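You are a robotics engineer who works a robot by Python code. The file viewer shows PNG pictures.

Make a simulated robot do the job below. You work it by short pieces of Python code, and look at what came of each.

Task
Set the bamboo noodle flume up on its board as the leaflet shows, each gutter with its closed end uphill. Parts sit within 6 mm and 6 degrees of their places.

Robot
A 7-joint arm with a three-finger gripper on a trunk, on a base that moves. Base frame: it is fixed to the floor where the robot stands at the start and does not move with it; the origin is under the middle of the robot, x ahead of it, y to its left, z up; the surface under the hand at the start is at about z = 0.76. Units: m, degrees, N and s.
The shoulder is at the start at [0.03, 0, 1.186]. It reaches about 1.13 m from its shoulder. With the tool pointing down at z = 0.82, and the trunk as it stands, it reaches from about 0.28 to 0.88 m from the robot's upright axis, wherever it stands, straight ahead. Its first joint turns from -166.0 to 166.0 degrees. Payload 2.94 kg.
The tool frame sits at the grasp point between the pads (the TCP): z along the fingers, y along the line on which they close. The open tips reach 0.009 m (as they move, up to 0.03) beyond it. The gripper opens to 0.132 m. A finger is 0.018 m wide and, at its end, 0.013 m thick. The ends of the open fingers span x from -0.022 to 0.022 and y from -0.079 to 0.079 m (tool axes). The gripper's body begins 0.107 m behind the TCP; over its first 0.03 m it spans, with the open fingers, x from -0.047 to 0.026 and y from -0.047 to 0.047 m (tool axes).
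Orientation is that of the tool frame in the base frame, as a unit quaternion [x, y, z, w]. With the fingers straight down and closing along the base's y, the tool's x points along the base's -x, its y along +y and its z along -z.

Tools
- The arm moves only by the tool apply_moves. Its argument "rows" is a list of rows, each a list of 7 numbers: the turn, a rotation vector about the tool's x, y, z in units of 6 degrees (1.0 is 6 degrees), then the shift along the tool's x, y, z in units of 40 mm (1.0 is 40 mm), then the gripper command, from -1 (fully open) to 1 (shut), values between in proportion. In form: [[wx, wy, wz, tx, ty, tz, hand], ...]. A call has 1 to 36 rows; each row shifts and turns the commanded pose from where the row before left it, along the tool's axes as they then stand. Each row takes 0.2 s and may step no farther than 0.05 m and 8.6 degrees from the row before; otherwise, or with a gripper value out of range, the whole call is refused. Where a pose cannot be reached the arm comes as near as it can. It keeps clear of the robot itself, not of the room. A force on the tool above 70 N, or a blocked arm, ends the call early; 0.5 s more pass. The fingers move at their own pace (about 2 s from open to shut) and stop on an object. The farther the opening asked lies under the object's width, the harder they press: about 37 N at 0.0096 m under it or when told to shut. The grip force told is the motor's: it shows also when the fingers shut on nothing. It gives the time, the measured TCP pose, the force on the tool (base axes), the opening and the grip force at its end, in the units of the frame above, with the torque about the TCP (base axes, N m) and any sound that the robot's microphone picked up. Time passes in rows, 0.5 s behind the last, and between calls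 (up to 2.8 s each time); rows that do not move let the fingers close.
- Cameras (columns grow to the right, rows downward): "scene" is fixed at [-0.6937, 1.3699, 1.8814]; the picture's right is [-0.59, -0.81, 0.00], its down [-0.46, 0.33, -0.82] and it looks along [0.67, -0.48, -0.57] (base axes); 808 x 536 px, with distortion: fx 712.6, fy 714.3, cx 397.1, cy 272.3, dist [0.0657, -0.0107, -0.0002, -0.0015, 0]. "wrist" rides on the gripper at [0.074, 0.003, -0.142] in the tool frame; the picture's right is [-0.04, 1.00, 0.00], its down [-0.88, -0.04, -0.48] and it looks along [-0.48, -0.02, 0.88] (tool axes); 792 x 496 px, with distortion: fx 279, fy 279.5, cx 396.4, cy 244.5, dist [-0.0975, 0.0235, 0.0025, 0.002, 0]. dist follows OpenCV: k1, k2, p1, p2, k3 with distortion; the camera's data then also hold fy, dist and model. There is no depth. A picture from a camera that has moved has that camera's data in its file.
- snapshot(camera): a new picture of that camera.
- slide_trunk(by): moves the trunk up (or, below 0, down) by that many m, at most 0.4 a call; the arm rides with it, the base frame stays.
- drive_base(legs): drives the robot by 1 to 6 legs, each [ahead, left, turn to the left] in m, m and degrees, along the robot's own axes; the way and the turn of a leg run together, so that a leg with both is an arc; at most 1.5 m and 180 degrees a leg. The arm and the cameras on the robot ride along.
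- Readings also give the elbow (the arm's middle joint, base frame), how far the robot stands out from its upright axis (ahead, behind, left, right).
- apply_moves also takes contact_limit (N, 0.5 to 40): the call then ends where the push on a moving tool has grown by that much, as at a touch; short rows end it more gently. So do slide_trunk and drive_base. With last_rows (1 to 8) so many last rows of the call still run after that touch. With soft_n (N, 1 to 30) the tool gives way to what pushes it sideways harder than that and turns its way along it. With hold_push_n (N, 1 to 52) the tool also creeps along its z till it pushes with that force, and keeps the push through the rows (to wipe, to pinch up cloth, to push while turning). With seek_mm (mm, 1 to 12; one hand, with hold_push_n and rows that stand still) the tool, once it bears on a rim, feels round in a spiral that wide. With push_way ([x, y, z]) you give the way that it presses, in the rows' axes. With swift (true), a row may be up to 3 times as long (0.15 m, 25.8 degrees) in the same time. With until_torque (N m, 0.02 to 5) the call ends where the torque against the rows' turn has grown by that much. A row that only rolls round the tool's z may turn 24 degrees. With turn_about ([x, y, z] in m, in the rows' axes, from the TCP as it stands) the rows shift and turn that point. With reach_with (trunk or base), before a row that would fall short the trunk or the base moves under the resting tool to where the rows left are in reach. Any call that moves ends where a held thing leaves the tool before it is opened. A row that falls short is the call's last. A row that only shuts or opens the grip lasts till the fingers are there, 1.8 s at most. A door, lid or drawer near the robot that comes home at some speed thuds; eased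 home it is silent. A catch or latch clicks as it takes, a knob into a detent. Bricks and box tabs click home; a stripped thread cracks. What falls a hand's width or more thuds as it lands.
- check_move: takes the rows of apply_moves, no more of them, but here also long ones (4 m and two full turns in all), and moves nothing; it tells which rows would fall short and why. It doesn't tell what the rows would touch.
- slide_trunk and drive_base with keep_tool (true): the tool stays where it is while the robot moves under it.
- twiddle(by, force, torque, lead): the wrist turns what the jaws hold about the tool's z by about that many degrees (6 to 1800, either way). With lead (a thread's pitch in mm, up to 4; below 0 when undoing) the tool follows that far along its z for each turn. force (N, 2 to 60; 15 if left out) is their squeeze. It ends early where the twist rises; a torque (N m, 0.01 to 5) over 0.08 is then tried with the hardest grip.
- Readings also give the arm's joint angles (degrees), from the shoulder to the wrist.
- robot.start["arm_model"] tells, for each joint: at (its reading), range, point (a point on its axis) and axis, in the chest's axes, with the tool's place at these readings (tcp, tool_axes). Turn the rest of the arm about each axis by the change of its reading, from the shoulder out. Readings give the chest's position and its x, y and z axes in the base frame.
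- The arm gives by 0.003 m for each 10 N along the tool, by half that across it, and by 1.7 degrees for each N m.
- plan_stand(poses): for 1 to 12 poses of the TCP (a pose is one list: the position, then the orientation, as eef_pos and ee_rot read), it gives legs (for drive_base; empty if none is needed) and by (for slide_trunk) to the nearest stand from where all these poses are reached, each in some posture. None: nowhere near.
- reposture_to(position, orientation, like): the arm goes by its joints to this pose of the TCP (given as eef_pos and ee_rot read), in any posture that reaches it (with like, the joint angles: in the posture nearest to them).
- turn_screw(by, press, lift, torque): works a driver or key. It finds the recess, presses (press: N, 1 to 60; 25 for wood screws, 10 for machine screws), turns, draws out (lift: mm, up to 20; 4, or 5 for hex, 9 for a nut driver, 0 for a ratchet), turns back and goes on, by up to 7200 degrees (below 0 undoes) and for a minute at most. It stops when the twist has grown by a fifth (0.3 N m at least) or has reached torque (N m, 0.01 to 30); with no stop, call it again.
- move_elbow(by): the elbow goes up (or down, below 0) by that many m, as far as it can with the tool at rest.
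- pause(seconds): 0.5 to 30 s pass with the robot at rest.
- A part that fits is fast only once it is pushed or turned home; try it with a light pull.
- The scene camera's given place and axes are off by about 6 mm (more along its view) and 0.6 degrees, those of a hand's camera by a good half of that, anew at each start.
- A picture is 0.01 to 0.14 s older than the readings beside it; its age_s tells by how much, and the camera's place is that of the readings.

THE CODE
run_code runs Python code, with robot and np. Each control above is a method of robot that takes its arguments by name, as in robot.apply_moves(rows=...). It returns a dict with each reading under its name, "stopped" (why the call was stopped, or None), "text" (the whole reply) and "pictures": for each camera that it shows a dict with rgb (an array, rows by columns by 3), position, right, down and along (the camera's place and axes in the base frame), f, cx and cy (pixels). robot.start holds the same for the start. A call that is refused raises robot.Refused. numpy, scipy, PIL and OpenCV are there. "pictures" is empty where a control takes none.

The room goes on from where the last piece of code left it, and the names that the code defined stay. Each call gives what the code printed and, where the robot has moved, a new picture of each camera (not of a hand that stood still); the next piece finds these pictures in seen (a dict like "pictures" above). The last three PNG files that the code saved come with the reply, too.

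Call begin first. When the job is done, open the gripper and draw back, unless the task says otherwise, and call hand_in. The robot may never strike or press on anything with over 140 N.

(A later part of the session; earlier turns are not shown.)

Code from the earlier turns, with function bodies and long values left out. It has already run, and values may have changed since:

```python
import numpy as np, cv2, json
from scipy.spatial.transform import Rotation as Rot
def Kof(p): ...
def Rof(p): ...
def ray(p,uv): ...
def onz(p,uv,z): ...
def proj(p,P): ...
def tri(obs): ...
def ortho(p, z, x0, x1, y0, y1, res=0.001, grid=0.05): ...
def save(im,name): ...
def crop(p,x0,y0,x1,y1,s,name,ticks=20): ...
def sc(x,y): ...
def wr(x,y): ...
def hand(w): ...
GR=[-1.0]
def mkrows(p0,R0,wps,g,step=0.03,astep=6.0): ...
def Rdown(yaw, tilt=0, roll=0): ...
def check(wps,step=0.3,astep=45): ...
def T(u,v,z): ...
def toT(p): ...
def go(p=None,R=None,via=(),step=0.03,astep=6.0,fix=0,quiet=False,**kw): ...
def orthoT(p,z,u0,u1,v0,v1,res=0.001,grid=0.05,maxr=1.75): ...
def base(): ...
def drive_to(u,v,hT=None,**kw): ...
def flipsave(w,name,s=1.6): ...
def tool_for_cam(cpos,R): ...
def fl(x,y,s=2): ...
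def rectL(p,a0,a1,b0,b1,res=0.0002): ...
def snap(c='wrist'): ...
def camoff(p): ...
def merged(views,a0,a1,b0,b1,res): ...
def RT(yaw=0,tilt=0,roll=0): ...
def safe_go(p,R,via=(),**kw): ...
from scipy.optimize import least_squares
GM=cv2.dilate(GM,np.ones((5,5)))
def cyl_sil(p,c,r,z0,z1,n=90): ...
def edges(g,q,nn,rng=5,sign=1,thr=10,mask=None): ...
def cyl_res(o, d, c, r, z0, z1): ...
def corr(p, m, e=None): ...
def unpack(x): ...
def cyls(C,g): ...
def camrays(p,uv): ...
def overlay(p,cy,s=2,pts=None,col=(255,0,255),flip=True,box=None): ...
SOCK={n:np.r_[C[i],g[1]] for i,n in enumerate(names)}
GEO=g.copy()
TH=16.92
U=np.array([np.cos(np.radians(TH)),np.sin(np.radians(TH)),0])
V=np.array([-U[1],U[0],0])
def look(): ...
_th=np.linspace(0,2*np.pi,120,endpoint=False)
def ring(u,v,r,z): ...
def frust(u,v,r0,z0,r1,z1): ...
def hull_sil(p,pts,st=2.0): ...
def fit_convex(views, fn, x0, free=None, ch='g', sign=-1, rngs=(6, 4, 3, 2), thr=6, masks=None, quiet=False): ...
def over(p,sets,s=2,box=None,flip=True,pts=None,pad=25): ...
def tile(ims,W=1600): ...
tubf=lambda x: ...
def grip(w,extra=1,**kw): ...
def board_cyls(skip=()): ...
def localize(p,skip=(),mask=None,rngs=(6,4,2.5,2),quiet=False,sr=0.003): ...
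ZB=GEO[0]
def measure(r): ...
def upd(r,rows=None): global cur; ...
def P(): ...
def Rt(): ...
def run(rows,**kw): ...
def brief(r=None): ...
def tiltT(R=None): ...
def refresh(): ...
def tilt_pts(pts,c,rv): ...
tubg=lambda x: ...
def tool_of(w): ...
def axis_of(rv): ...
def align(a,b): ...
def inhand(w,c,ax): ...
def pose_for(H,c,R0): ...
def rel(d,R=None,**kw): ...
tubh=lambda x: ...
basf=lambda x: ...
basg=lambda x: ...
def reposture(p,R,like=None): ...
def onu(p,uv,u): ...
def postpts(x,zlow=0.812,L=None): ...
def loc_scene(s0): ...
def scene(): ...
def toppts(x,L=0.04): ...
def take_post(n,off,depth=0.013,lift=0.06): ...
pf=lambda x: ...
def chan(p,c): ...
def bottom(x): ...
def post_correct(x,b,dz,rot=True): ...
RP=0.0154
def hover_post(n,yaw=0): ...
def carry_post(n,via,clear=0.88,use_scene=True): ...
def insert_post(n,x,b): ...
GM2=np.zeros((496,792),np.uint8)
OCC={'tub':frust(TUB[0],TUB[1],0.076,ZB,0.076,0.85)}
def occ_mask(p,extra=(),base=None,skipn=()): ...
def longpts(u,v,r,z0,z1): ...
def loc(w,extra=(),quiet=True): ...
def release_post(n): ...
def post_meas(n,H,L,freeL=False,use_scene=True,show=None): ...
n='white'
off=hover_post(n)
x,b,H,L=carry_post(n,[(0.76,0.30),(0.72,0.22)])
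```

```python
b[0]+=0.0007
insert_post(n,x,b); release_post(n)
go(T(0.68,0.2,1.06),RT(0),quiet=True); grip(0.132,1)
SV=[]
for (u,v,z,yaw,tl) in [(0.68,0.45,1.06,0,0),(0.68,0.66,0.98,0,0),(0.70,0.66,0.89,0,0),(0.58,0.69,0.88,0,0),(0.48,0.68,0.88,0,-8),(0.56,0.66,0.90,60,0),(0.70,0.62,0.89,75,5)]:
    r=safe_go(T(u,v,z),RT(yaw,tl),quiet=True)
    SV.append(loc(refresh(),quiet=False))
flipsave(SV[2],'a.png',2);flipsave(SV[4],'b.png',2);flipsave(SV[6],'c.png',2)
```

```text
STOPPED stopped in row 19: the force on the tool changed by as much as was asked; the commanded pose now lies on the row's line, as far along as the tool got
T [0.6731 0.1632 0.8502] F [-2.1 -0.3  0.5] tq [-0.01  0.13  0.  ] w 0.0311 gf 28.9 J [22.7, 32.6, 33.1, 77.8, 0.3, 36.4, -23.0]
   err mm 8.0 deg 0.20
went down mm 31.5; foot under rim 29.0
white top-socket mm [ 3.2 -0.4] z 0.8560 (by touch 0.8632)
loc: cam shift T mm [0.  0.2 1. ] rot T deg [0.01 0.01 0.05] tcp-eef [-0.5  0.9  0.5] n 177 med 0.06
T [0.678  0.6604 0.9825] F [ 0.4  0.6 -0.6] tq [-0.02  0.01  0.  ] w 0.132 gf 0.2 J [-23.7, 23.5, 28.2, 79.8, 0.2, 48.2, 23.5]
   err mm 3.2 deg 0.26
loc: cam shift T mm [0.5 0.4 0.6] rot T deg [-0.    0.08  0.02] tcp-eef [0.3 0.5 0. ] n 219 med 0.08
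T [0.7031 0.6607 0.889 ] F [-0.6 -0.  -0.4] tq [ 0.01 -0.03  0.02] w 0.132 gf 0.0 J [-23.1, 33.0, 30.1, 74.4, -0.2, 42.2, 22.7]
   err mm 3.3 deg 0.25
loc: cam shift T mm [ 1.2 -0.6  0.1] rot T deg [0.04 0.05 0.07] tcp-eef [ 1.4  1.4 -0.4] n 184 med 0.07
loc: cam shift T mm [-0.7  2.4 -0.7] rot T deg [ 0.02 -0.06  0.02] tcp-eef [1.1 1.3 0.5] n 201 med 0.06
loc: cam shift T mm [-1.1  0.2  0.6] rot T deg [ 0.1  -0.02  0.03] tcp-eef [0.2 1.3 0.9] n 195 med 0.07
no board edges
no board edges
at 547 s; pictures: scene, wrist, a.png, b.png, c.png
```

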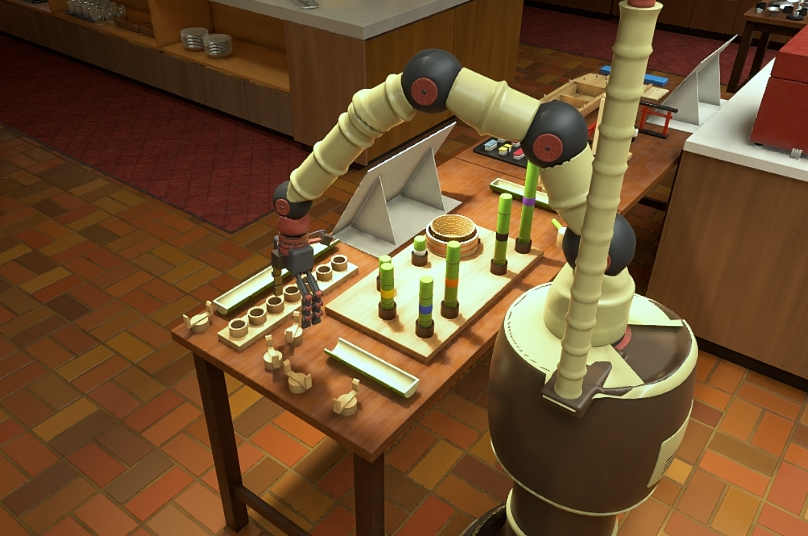

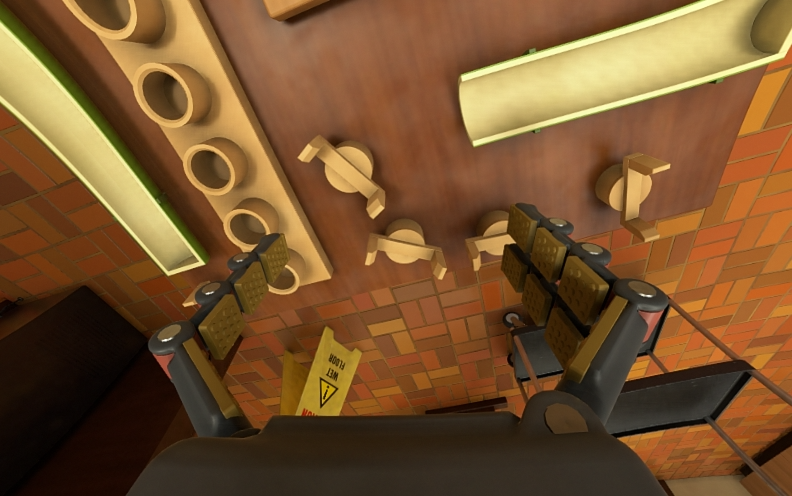

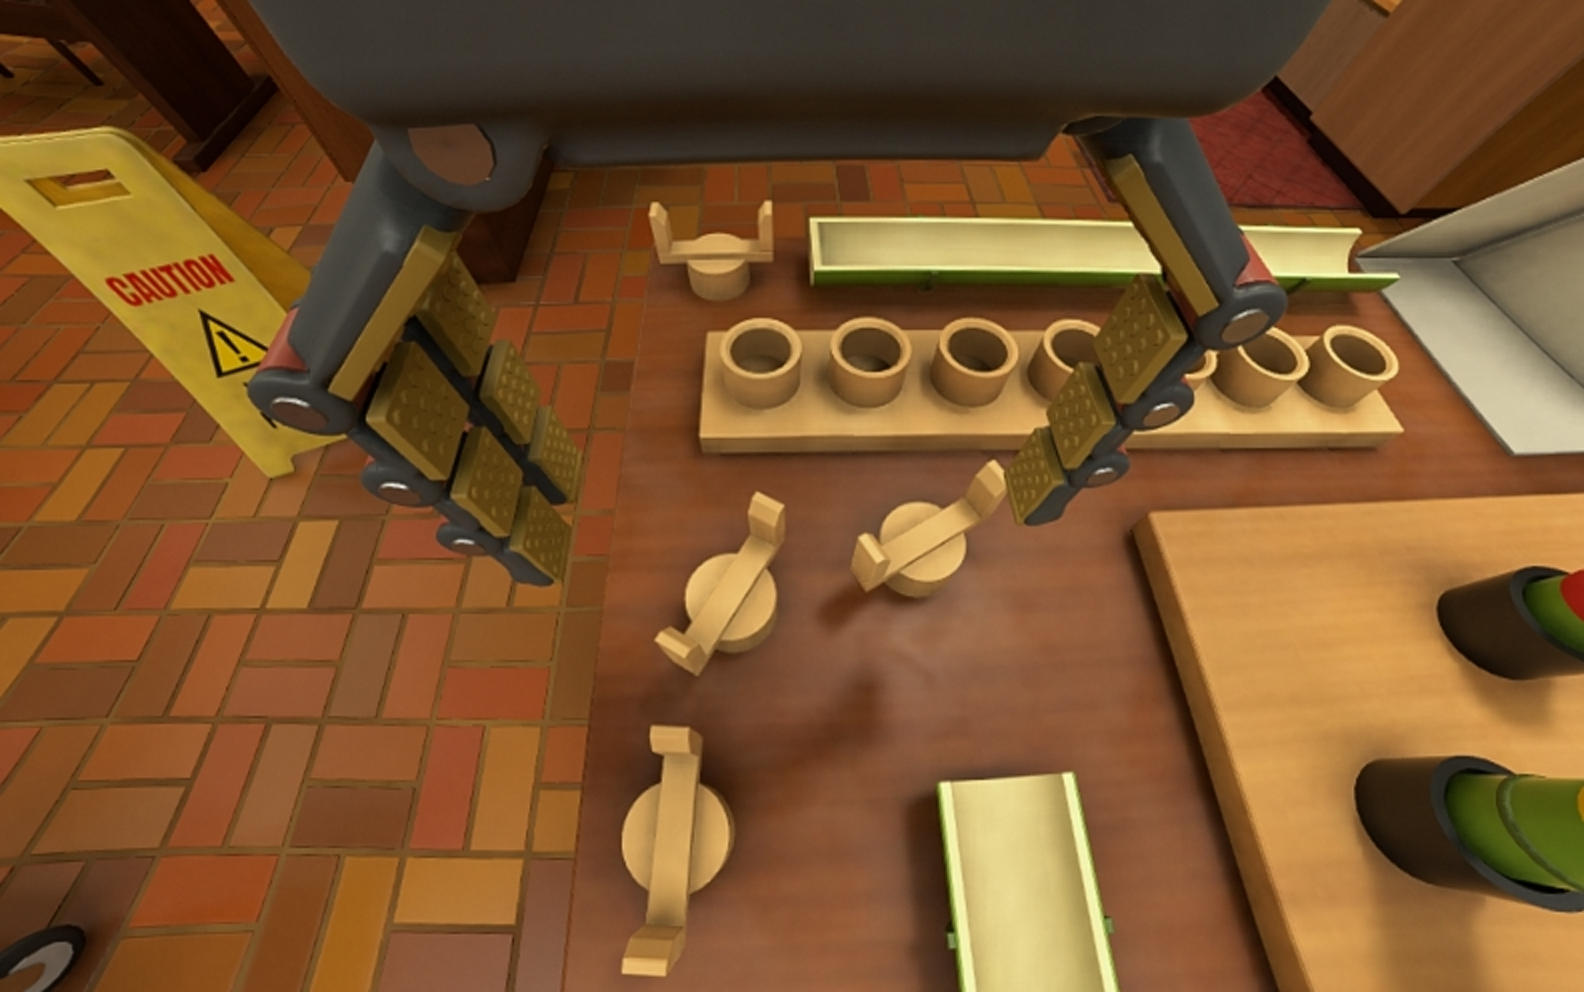

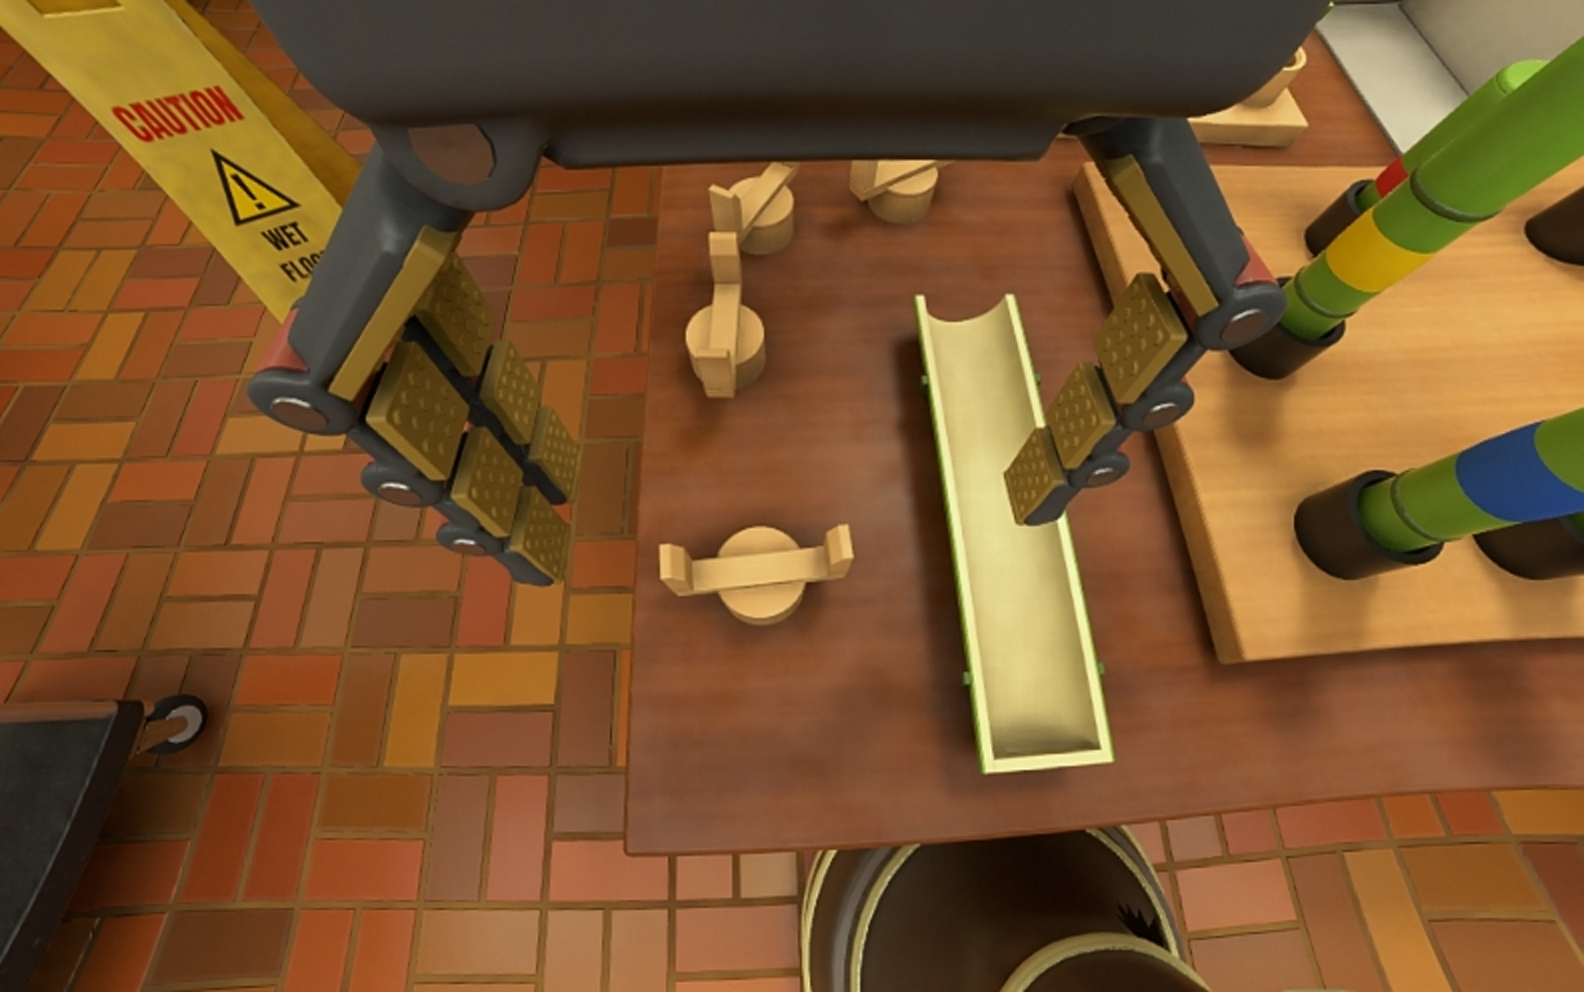

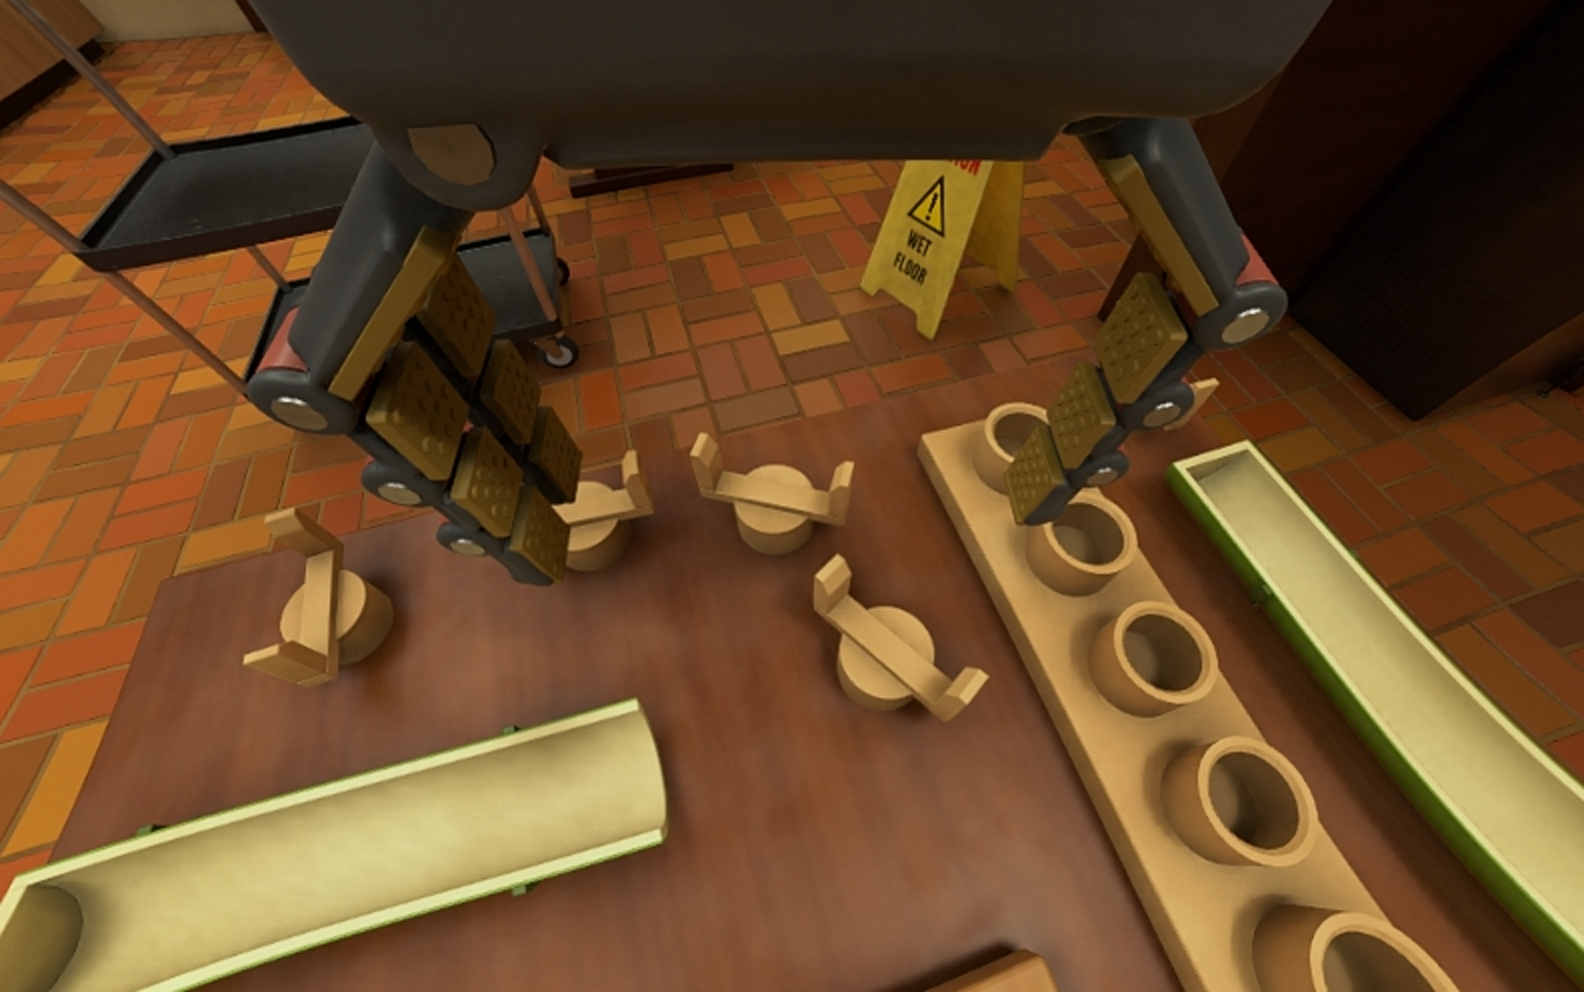

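```python
def zoom(p,x0,y0,x1,y1,s=8):
    # box given in the flipped 2x picture's pixels; ticks in the same units
    im=p['rgb'][::-1,::-1][y0//2:y1//2,x0//2:x1//2]
    im=cv2.resize(np.ascontiguousarray(im),None,fx=s,fy=s,interpolation=cv2.INTER_CUBIC)
    for x in range((x0//20+1)*20,x1,20):
        c=int((x-x0//2*2+0.5)*s/2); cv2.line(im,(c,0),(c,8),(0,255,255),1); cv2.putText(im,str(x),(c-12,20),0,0.4,(0,255,255),1)
    for y in range((y0//20+1)*20,y1,20):
        c=int((y-y0//2*2+0.5)*s/2); cv2.line(im,(0,c),(8,c),(0,255,255),1); cv2.putText(im,str(y),(10,c+4),0,0.4,(0,255,255),1)
    return im
save(tile([zoom(SV[2],630,180,800,320,10),zoom(SV[6],670,410,880,570,7),zoom(SV[4],640,500,880,640,7),zoom(SV[6],230,490,410,700,7)]),'a.png')
A=toT(tri([(SV[4],fl(759,574)),(SV[6],fl(322,610))])[0]);print(A)
for a,b in [((673,556),(282,523)),((838,535),(258,659))]:
    X,e=tri([(SV[4],fl(*a)),(SV[6],fl(*b))]);print(toT(X),e)
```

```text
[0.48043457 0.69554237 0.78268925]
[0.48073456 0.7274099  0.81628757] [array([-1. , -0.6]), array([-0.4,  0.9])]
[0.48518372 0.65976087 0.81775737] [array([-3.4, -1.7]), array([-2.3,  3.6])]
at 547 s; pictures: a.png
```

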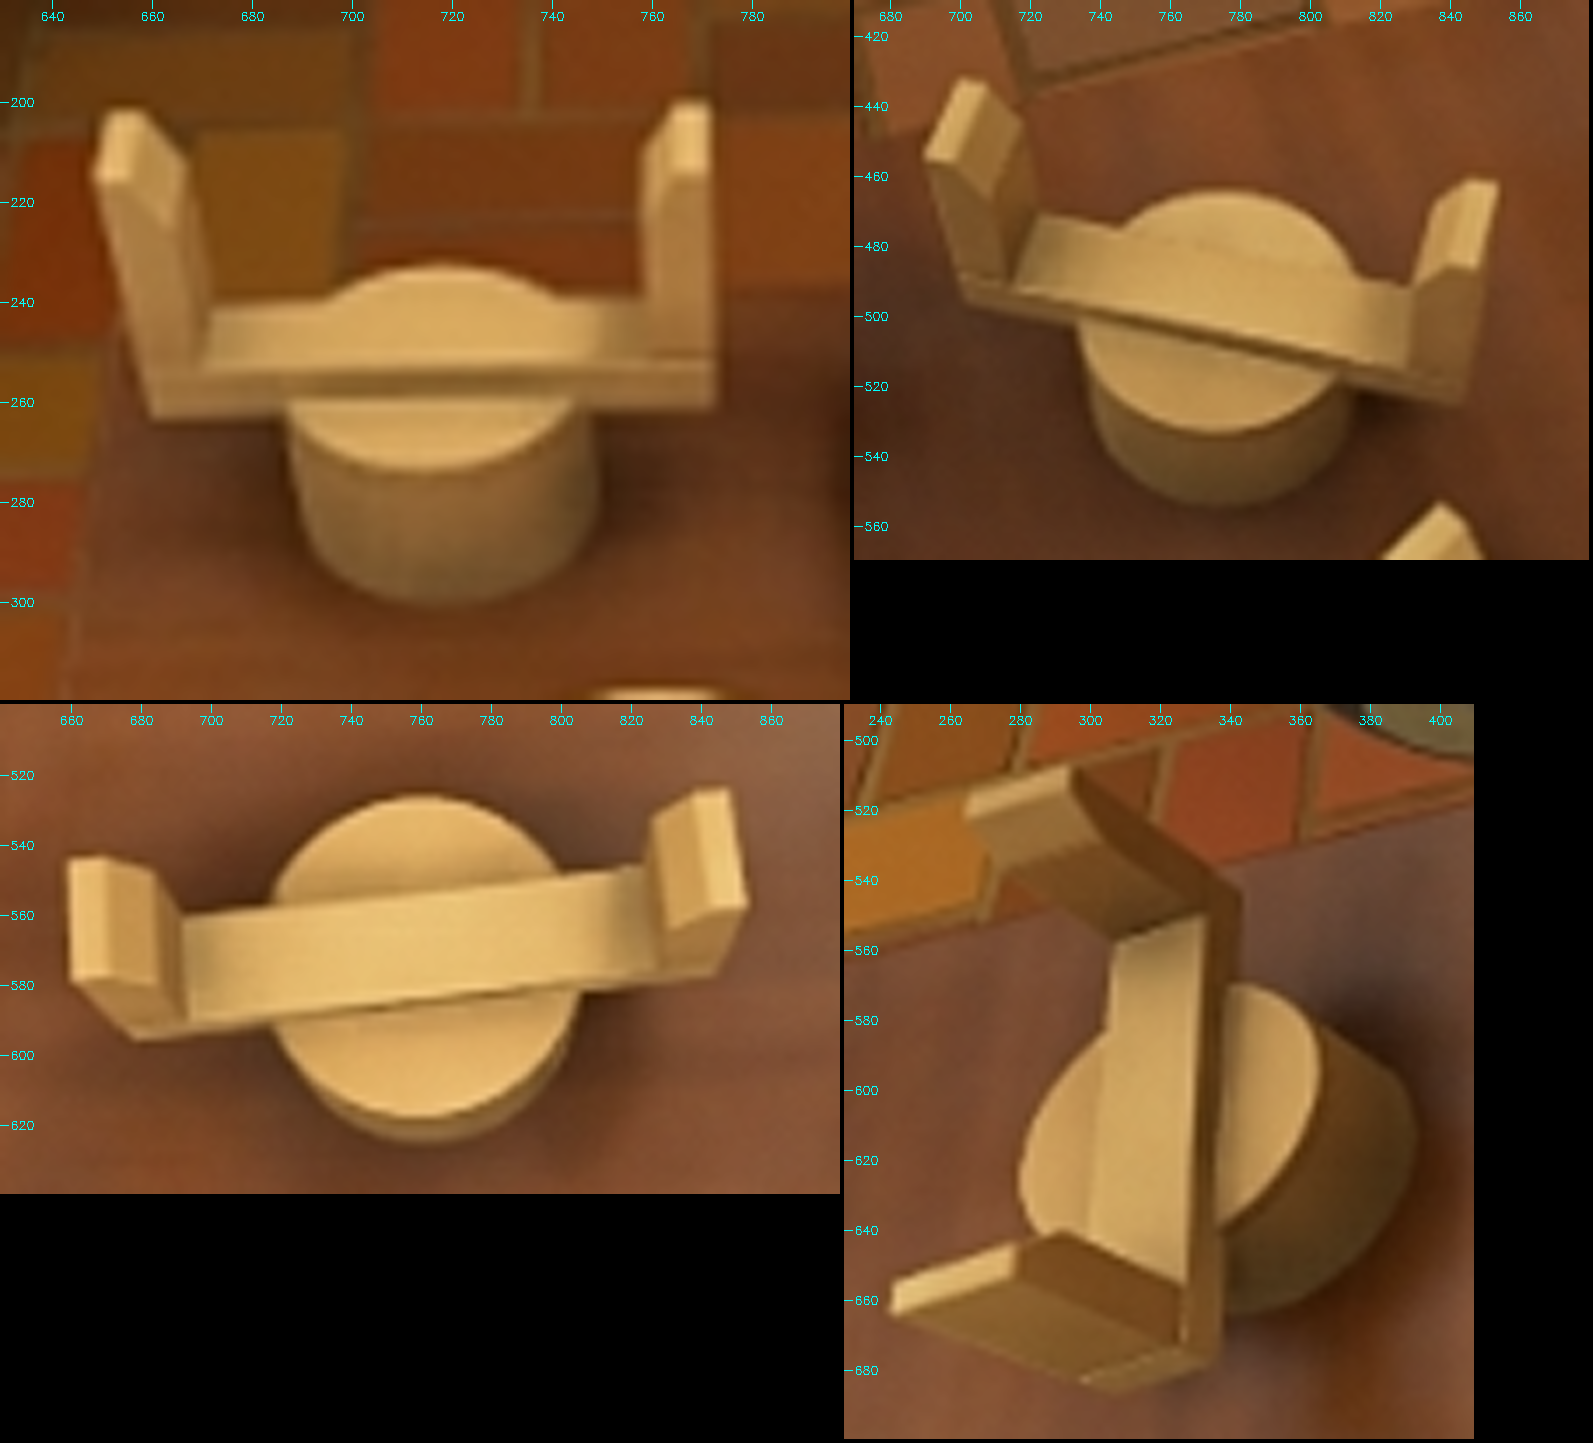

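```python
def fit_union(views,fn,x0,free,ch='g',sign=-1,rngs=(6,4,3,2),thr=4,masks=None,quiet=False,prior=None,nsil=None):
    x=np.array(x0,float); free=list(free)
    for rng in rngs:
        obs=[];M=fn(x)
        for k,p in enumerate(views):
            G=chan(p,ch)
            mk=(GM if p.get('w',0)>0.125 else None) if masks is None else masks[k]
            hs=[hull_sil(p,pts,1.5) for pts in M]
            for i,s in enumerate(hs):
                if s is None or (nsil is not None and i>=nsil): continue
                q,nn=s; keep=np.ones(len(q),bool)
                for j,o in enumerate(hs):
                    if j==i or o is None: continue
                    if o[0][:,0].min()>q[:,0].max()+4 or o[0][:,0].max()<q[:,0].min()-4 or o[0][:,1].min()>q[:,1].max()+4 or o[0][:,1].max()<q[:,1].min()-4: continue
                    t=q+1.5*nn
                    keep&=(((t[:,None,:]-o[0][None])*o[1][None]).sum(2).max(1)>0.3)
                if keep.sum()<3: continue
                e,idx=edges(G,q[keep],nn[keep],rng=rng,sign=sign,thr=thr,mask=mk)
                if len(e)>2: obs.append((k,i,e,nn[keep][idx]))
        def f(y):
            xx=x.copy();xx[free]=y;M=fn(xx)
            r=np.concatenate([(proj(views[k],M[i])@n.T).max(0)-(e*n).sum(1) for k,i,e,n in obs])
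            return r if prior is None else np.r_[r,prior(xx)]
        sol=least_squares(f,x[free],loss='cauchy',f_scale=0.6 if rng<4 else 1.5,x_scale=0.001,max_nfev=25); x[free]=sol.x
    if not quiet: print(np.round(x,4),'n',len(sol.fun),'med px %.2f'%np.median(np.abs(sol.fun)))
    fit_union.n=len(sol.fun); fit_union.med=np.median(np.abs(sol.fun))
    return x
SH=np.array([0.021,0.026,0.039,0.007,0.006,0.031,0.062])  # R,H,half length,half width,bar thickness,inner horn,top
_t60=_th[::2]
def sad_local(S):
    R,Hc,A,B,tb,Ai,Zt=S
    cap=np.vstack([np.c_[R*np.cos(_t60),R*np.sin(_t60),np.full(60,z)] for z in (0,Hc)])
    bar=np.array([[a,b,z] for a in (-A,A) for b in (-B,B) for z in (Hc,Hc+tb)])
    hs=[np.array([[s*a,b,z] for b in (-B,B) for a,z in ((A,Hc),(Ai,Hc),(Ai,Zt-0.008),(A-0.004,Zt),(A,Zt))]) for s in (-1,1)]
    return [cap,bar]+hs
def sad_R(x): return Rot.from_rotvec(x[4]*U+x[5]*V)*Rot.from_euler('z',np.radians(TH)+x[3])
def sad(x,S=None):
    # x: u,v,z of the cap's lower rim centre, yaw of the bar from u, tilts about u and v
    R=sad_R(x);c=T(*x[:3])
    return [R.apply(p)+c for p in sad_local(SH if S is None else S)]
ZT=0.76
def sinit(p,c,h1,h2):
    a=toT(onz(p,fl(*h1),0.82));b=toT(onz(p,fl(*h2),0.82));m_=(a+b)/2
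    return np.array([m_[0],m_[1],ZT,np.arctan2(b[1]-a[1],b[0]-a[0]),0,0])
SAD={'A':sinit(SV[4],None,(666,560),(845,541)),'B':sinit(SV[2],None,(645,966),(670,733)),'C':sinit(SV[2],None,(672,645),(765,502)),'D':sinit(SV[2],None,(862,546),(997,473)),'E':sinit(SV[2],None,(654,208),(768,207))}
for k in 'ABCD':
    SAD[k]=fit_union(SV[1:],sad,SAD[k],[0,1,3],rngs=(5,3,2))
def allsad(y): return sum([sad(np.r_[y[8+3*i:10+3*i],y[7],y[10+3*i],0,0],y[:7]) for i in range(4)],[])
y=np.r_[SH,ZT,np.concatenate([SAD[k][[0,1,3]] for k in 'ABCD'])]
y=fit_union(SV[1:],allsad,y,[i for i in range(20) if i!=4],rngs=(3,2,1.5))
SH=y[:7].copy(); ZT=y[7]
for i,k in enumerate('ABCD'): SAD[k]=np.r_[y[8+3*i:10+3*i],y[7],y[10+3*i],0,0]
SAD['E']=fit_union(SV[:3],sad,np.r_[SAD['E'][:2],ZT,SAD['E'][3:]],[0,1,3],rngs=(5,3,2))
save(tile([over(SV[2],sad(SAD['E']),6,'auto',pad=8),over(SV[6],sad(SAD['A']),6,'auto',pad=8),over(SV[4],sad(SAD['A']),6,'auto',pad=8),over(SV[6],sad(SAD['C']),6,'auto',pad=8),over(SV[2],sad(SAD['D']),6,'auto',pad=8),over(SV[3],sad(SAD['B']),6,'auto',pad=8)]),'a.png')
```

```text
[ 0.482   0.6955  0.76   -1.503   0.      0.    ] n 731 med px 0.71
[ 0.6121  0.7108  0.76   -0.0625  0.      0.    ] n 1029 med px 0.56
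[ 0.7111  0.6899  0.76   -0.5341  0.      0.    ] n 909 med px 0.57
[ 0.7352  0.5971  0.76   -1.0527  0.      0.    ] n 884 med px 0.65
[ 0.0211  0.0217  0.038   0.007   0.006   0.0294  0.0556  0.7615  0.4819
  0.6954 -1.4993  0.6124  0.711  -0.0655  0.711   0.6904 -0.5508  0.7356
  0.5973 -1.0664] n 3593 med px 0.24
[ 0.9515  0.7036  0.7615 -1.6094  0.      0.    ] n 351 med px 0.18
at 547 s; pictures: a.png
```

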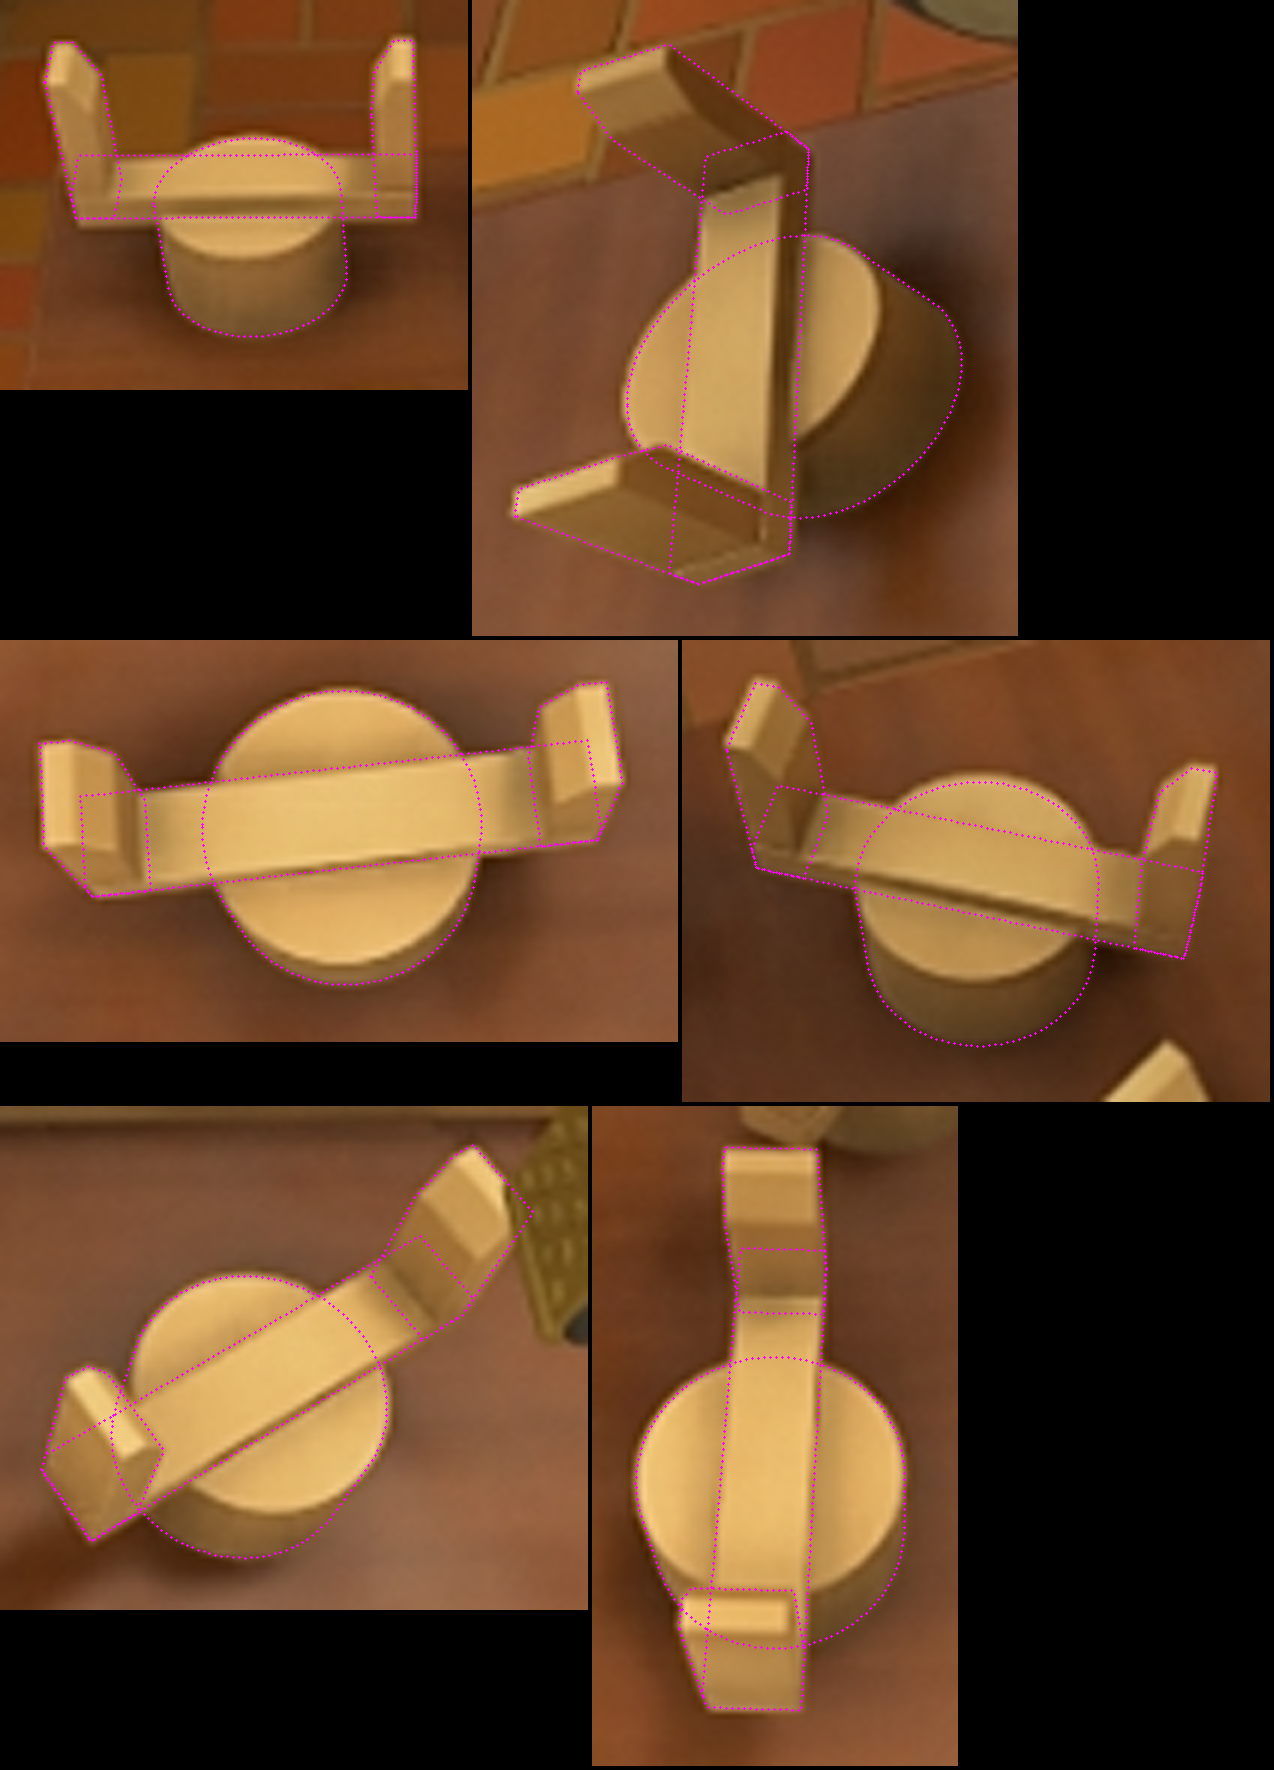

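```python
def sad_local(S):
    R,Hc,A,B,tb,Ai,Zt=S
    cap=np.vstack([np.c_[R*np.cos(_t60),R*np.sin(_t60),np.full(60,z)] for z in (0,Hc+0.002)])
    bar=np.array([[a,b,z] for a in (-A,A) for b in (-B,B) for z in (Hc-0.0005,Hc+tb)])
    hs=[np.array([[s*a,b,z] for b in (-B,B) for a,z in ((A,Hc),(Ai,Hc),(Ai,Zt-0.008),(A-0.004,Zt),(A,Zt))]) for s in (-1,1)]
    return [cap,bar]+hs
y=np.r_[SH,ZT,np.concatenate([SAD[k][[0,1,3]] for k in 'ABCD'])]
y=fit_union(SV[1:],allsad,y,[i for i in range(20) if i!=4],rngs=(2,1.5))
SH=y[:7].copy(); ZT=y[7]
def wrap(a,c=0): return (a-c+90)%180-90+c
def pick_saddle(k,yawc=None,zs=None,via=()):
    x=SAD[k].copy(); x[2]=ZT
    yaw=wrap(np.degrees(x[3]),-30 if yawc is None else yawc); x[3]=np.radians(yaw)
    if GR[0]!=hand(0.066): grip(0.066,0)
    zs=max(P()[2],0.89) if zs is None else zs
    safe_go(T(x[0],x[1],ZT+0.10),RT(yaw),via=list(via)+[(T(x[0],x[1],zs),RT(yaw))],quiet=True)
    w=refresh()
    mk=np.zeros((496,792),np.uint8); mk[:,:345]=1; mk[:,448:]=1
    x=fit_union([w],sad,x,[0,1,3],rngs=(6,4,3,2),masks=[mk])
    tp,tR=tool_of(w); off=T(x[0],x[1],0)-tp; off[2]=0; dy=np.degrees(x[3])-yaw
    print('offset',np.round(toT(off)*1000,1),'dyaw %.1f'%dy)
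    save(over(w,sad(x),5,'auto'),'a.png')
    assert np.linalg.norm(off)<0.007 and abs(dy)<6 and fit_union.n>60 and fit_union.med<0.5
    yaw+=dy; SAD[k]=x
    go(P()+off+[0,0,-0.02],RT(yaw),step=0.01,quiet=True)
    r=go(np.r_[P()[:2],ZT+0.0345],RT(yaw),step=0.005,contact_limit=3,quiet=True); assert not r['stopped']
    grip(0.034,3); brief()
    w0=refresh(); tp0=tool_of(w0)[0]; dz=ZT-P()[2]
    r=rel([0,0,0.02],step=0.005,quiet=True)
    w=refresh(); tp,tR=tool_of(w); t=toT(tp)
    mk=np.zeros((496,792),np.uint8); mk[188:,:362]=1; mk[188:,432:]=1
    x=fit_union([w],sad,[t[0],t[1],t[2]+dz,np.radians(yaw),0,0],[0,1,3],rngs=(4,3,2,1.5),masks=[mk])
    x6=fit_union([w],sad,x,range(6),rngs=(2,1.5),masks=[mk])
    HS=(tR.inv().apply(T(*x[:3])-tp),tR.inv()*sad_R(x))
    print('inhand mm',np.round(HS[0]*1000,1),'6dof diff mm',np.round((x6-x)[:3]*1000,1),'deg',np.round(np.degrees((x6-x)[3:]),1))
    save(tile([over(w,sad(x),6,'auto'),over(w,sad(x6),6,'auto')]),'b.png')
    return HS,w
HS,wref=pick_saddle('D')
```

```text
[ 0.0209  0.0215  0.038   0.0069  0.006   0.0293  0.0562  0.761   0.4819
  0.6954 -1.5015  0.6124  0.711  -0.0659  0.711   0.6904 -0.5533  0.7357
  0.5973 -1.0654] n 3590 med px 0.21
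[ 0.736   0.596   0.761  -1.0637  0.      0.    ] n 222 med px 0.25
offset [-1.  -1.2  0. ] dyaw 0.2
T [0.7367 0.5954 0.7954] F [-0.3  0.7  0.8] tq [-0.   -0.01  0.01] w 0.0407 gf 22.8 J [-16.5, 42.7, 31.3, 68.6, 0.6, 37.2, 77.2]
[ 0.7355  0.5971  0.7803 -1.0651  0.      0.    ] n 243 med px 0.19
[ 0.7354  0.5974  0.7807 -1.0665  0.0044  0.0016] n 243 med px 0.13
inhand mm [ 1.1  0.4 34.4] 6dof diff mm [-0.1  0.3  0.4] deg [-0.1  0.3  0.1]
at 560 s; pictures: scene, wrist, a.png, b.png
```

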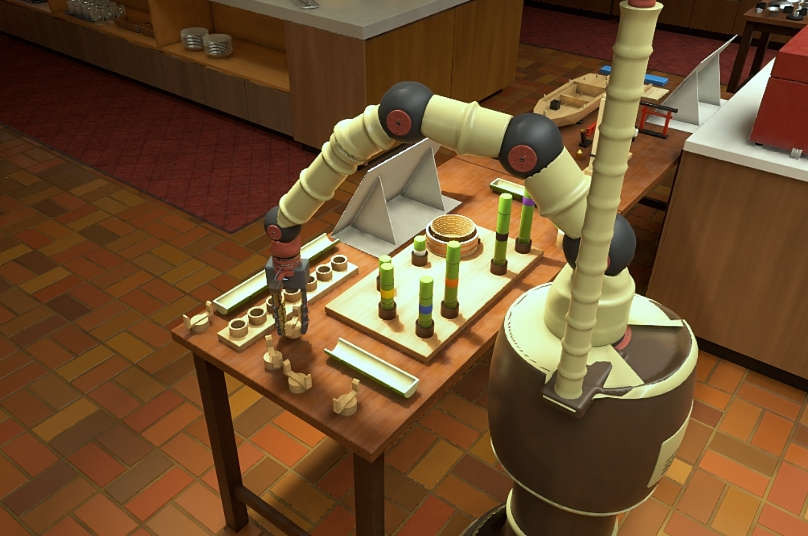

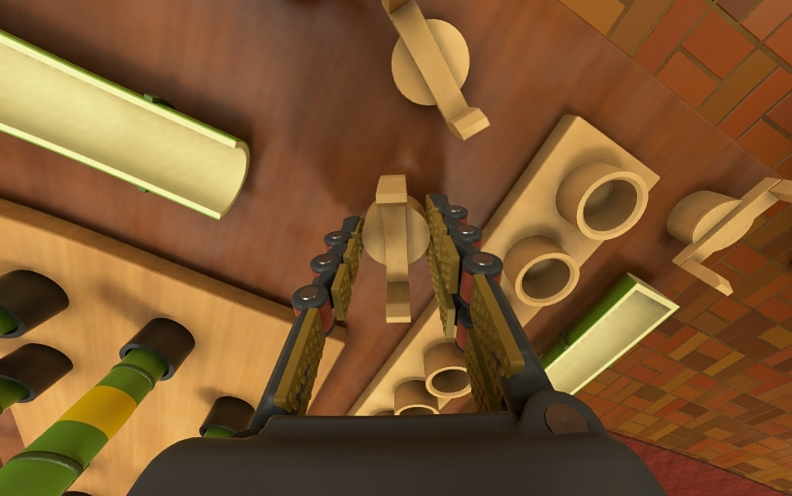

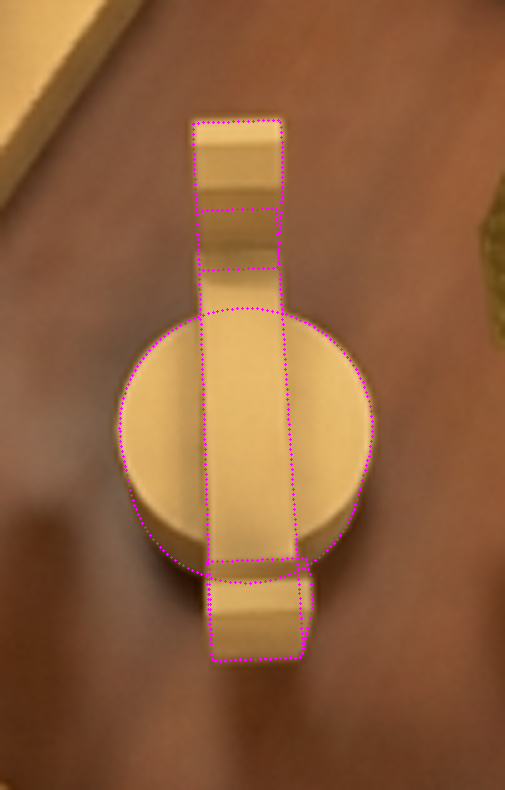

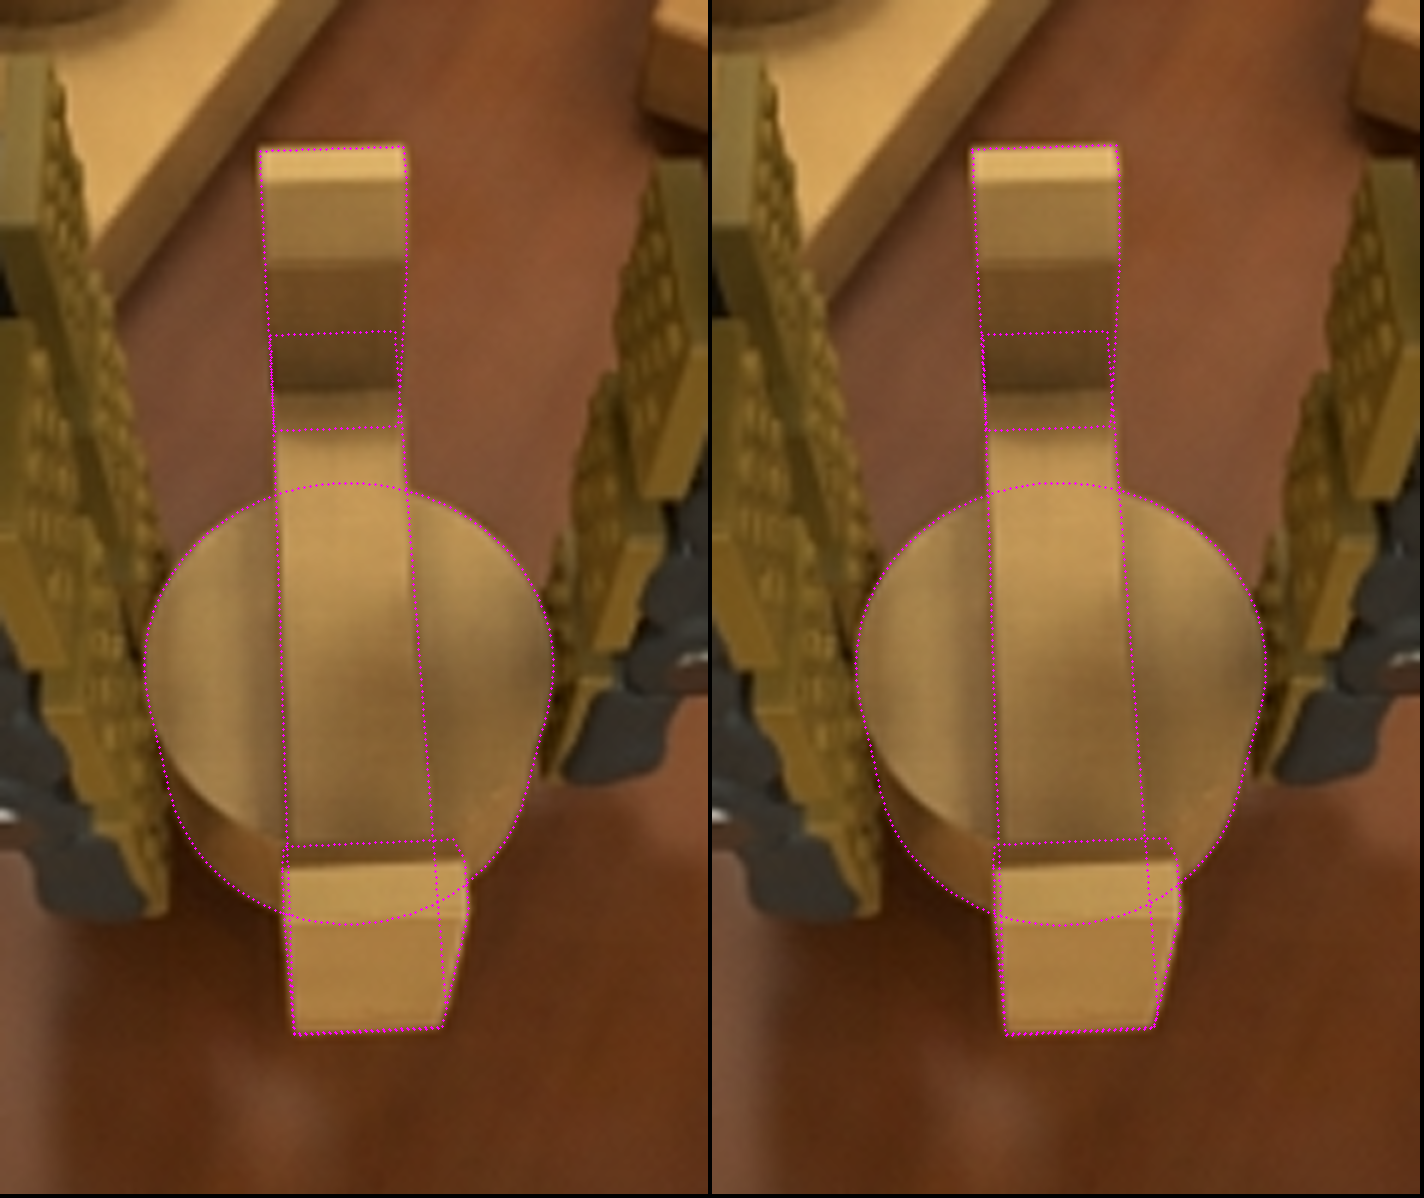

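```python
PT={'purple':1.111,'black':1.017,'orange':0.993,'blue':0.947,'yellow':0.932,'red':0.879,'white':0.862}
for k in PT: OCC[k]=longpts(*toT(SOCK[k])[:2],0.017,GEO[1],PT[k])
def held_sad(q,HS):
    tp,tR=tool_of(q); c=toT(tp+tR.apply(HS[0])); R=tR*HS[1]
    a=toT(R.apply([0,0,1])); bx=toT(R.apply([1,0,0]))
    return np.array([*c,np.arctan2(bx[1],bx[0]),-a[1],a[0]])
def sad_tool(HS,c,yaw):
    R=Rot.from_euler('z',TH+yaw,degrees=True)*HS[1].inv()
    return np.array(c)-R.apply(HS[0]),R
def sad_meas(n,HS,yaw,show=None,fn=None):
    fn=fn or sad
    w=refresh(); x=held_sad(w,HS)
    q=loc(w,fn(x)); x=held_sad(q,HS); c=toT(SOCK[n])
    mk=occ_mask(q,fn(x),skipn=(n,),base=GM2*(np.arange(496)[:,None]>192).astype(np.uint8))
    try:
        px=fit_convex([q],lambda y:[postpts(y,zlow=0.822)],[c[0],c[1],PT[n],0,0,RP],free=[0,1],ch='gb',sign=-1,rngs=(3,2,1.5),thr=4,masks=[mk],quiet=True)
    except Exception as e: px=np.r_[c[:2],PT[n],0,0,RP]
    b=x[:3]-np.r_[c[:2],PT[n]]
    print('cap-socket mm',np.round(b*1000,1),'yaw err %.2f'%(np.degrees(x[3])-yaw),'tilt',np.round(np.degrees(x[4:]),2),'post seen-socket',np.round((px[:2]-c[:2])*1000,1))
    if show: save(over(q,fn(x)+[postpts(np.r_[c[:2],PT[n],0,0,RP],zlow=0.814),frust(c[0],c[1],0.0228,ZB,0.0228,GEO[1])],6,'auto'),show)
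    return x,b
def sad_correct(x,b,dz,yaw,rot=True):
    c=T(*x[:3]); dR=Rot.from_euler('z',TH+yaw,degrees=True)*sad_R(x).inv() if rot else Rot.identity()
    return go(c+dR.apply(P()-c)-T(b[0],b[1],0)+[0,0,dz],dR*Rt(),step=0.005,quiet=True)
def carry_saddle(n,HS,yaw,via=(),zc=1.09,fn=None):
    p1,R1=sad_tool(HS,np.r_[SOCK[n][:2],PT[n]+0.016],yaw)
    vv=[(np.r_[P()[:2],zc],Rt())]+[(T(a,b,zc),R1) for a,b in via]+[(np.r_[p1[:2],zc],R1)]
    safe_go(p1,R1,via=vv,step=0.025,quiet=True)
    x,b=sad_meas(n,HS,yaw,fn=fn); sad_correct(x,b,0.009-b[2],yaw)
    x,b=sad_meas(n,HS,yaw,fn=fn); sad_correct(x,b,0.005-b[2],yaw,rot=False)
    x,b=sad_meas(n,HS,yaw,show='c.png',fn=fn)
    return x,b
n='black'
x,b=carry_saddle(n,HS,0,via=[(0.62,0.3)],zc=1.10)
```

```text
T [0.4797 0.0632 1.0676] F [-0.2  0.6  0. ] tq [-0.01  0.   -0.01] w 0.0407 gf 22.4 J [41.7, 2.7, 30.2, 97.7, 0.0, 49.0, -41.8]
   err mm 3.1 deg 0.36
cap-socket mm [ 0.9 -1.6 15.3] yaw err 0.15 tilt [-0.05 -0.42] post seen-socket [-2.9  0.3]
cap-socket mm [0.2 0.2 8.3] yaw err 0.13 tilt [ 0.1 -0. ] post seen-socket [-3.   0.3]
cap-socket mm [-0.7  0.6  5.9] yaw err 0.11 tilt [0.01 0.05] post seen-socket [-3.   0.5]
at 571 s; pictures: scene, wrist, c.png
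```

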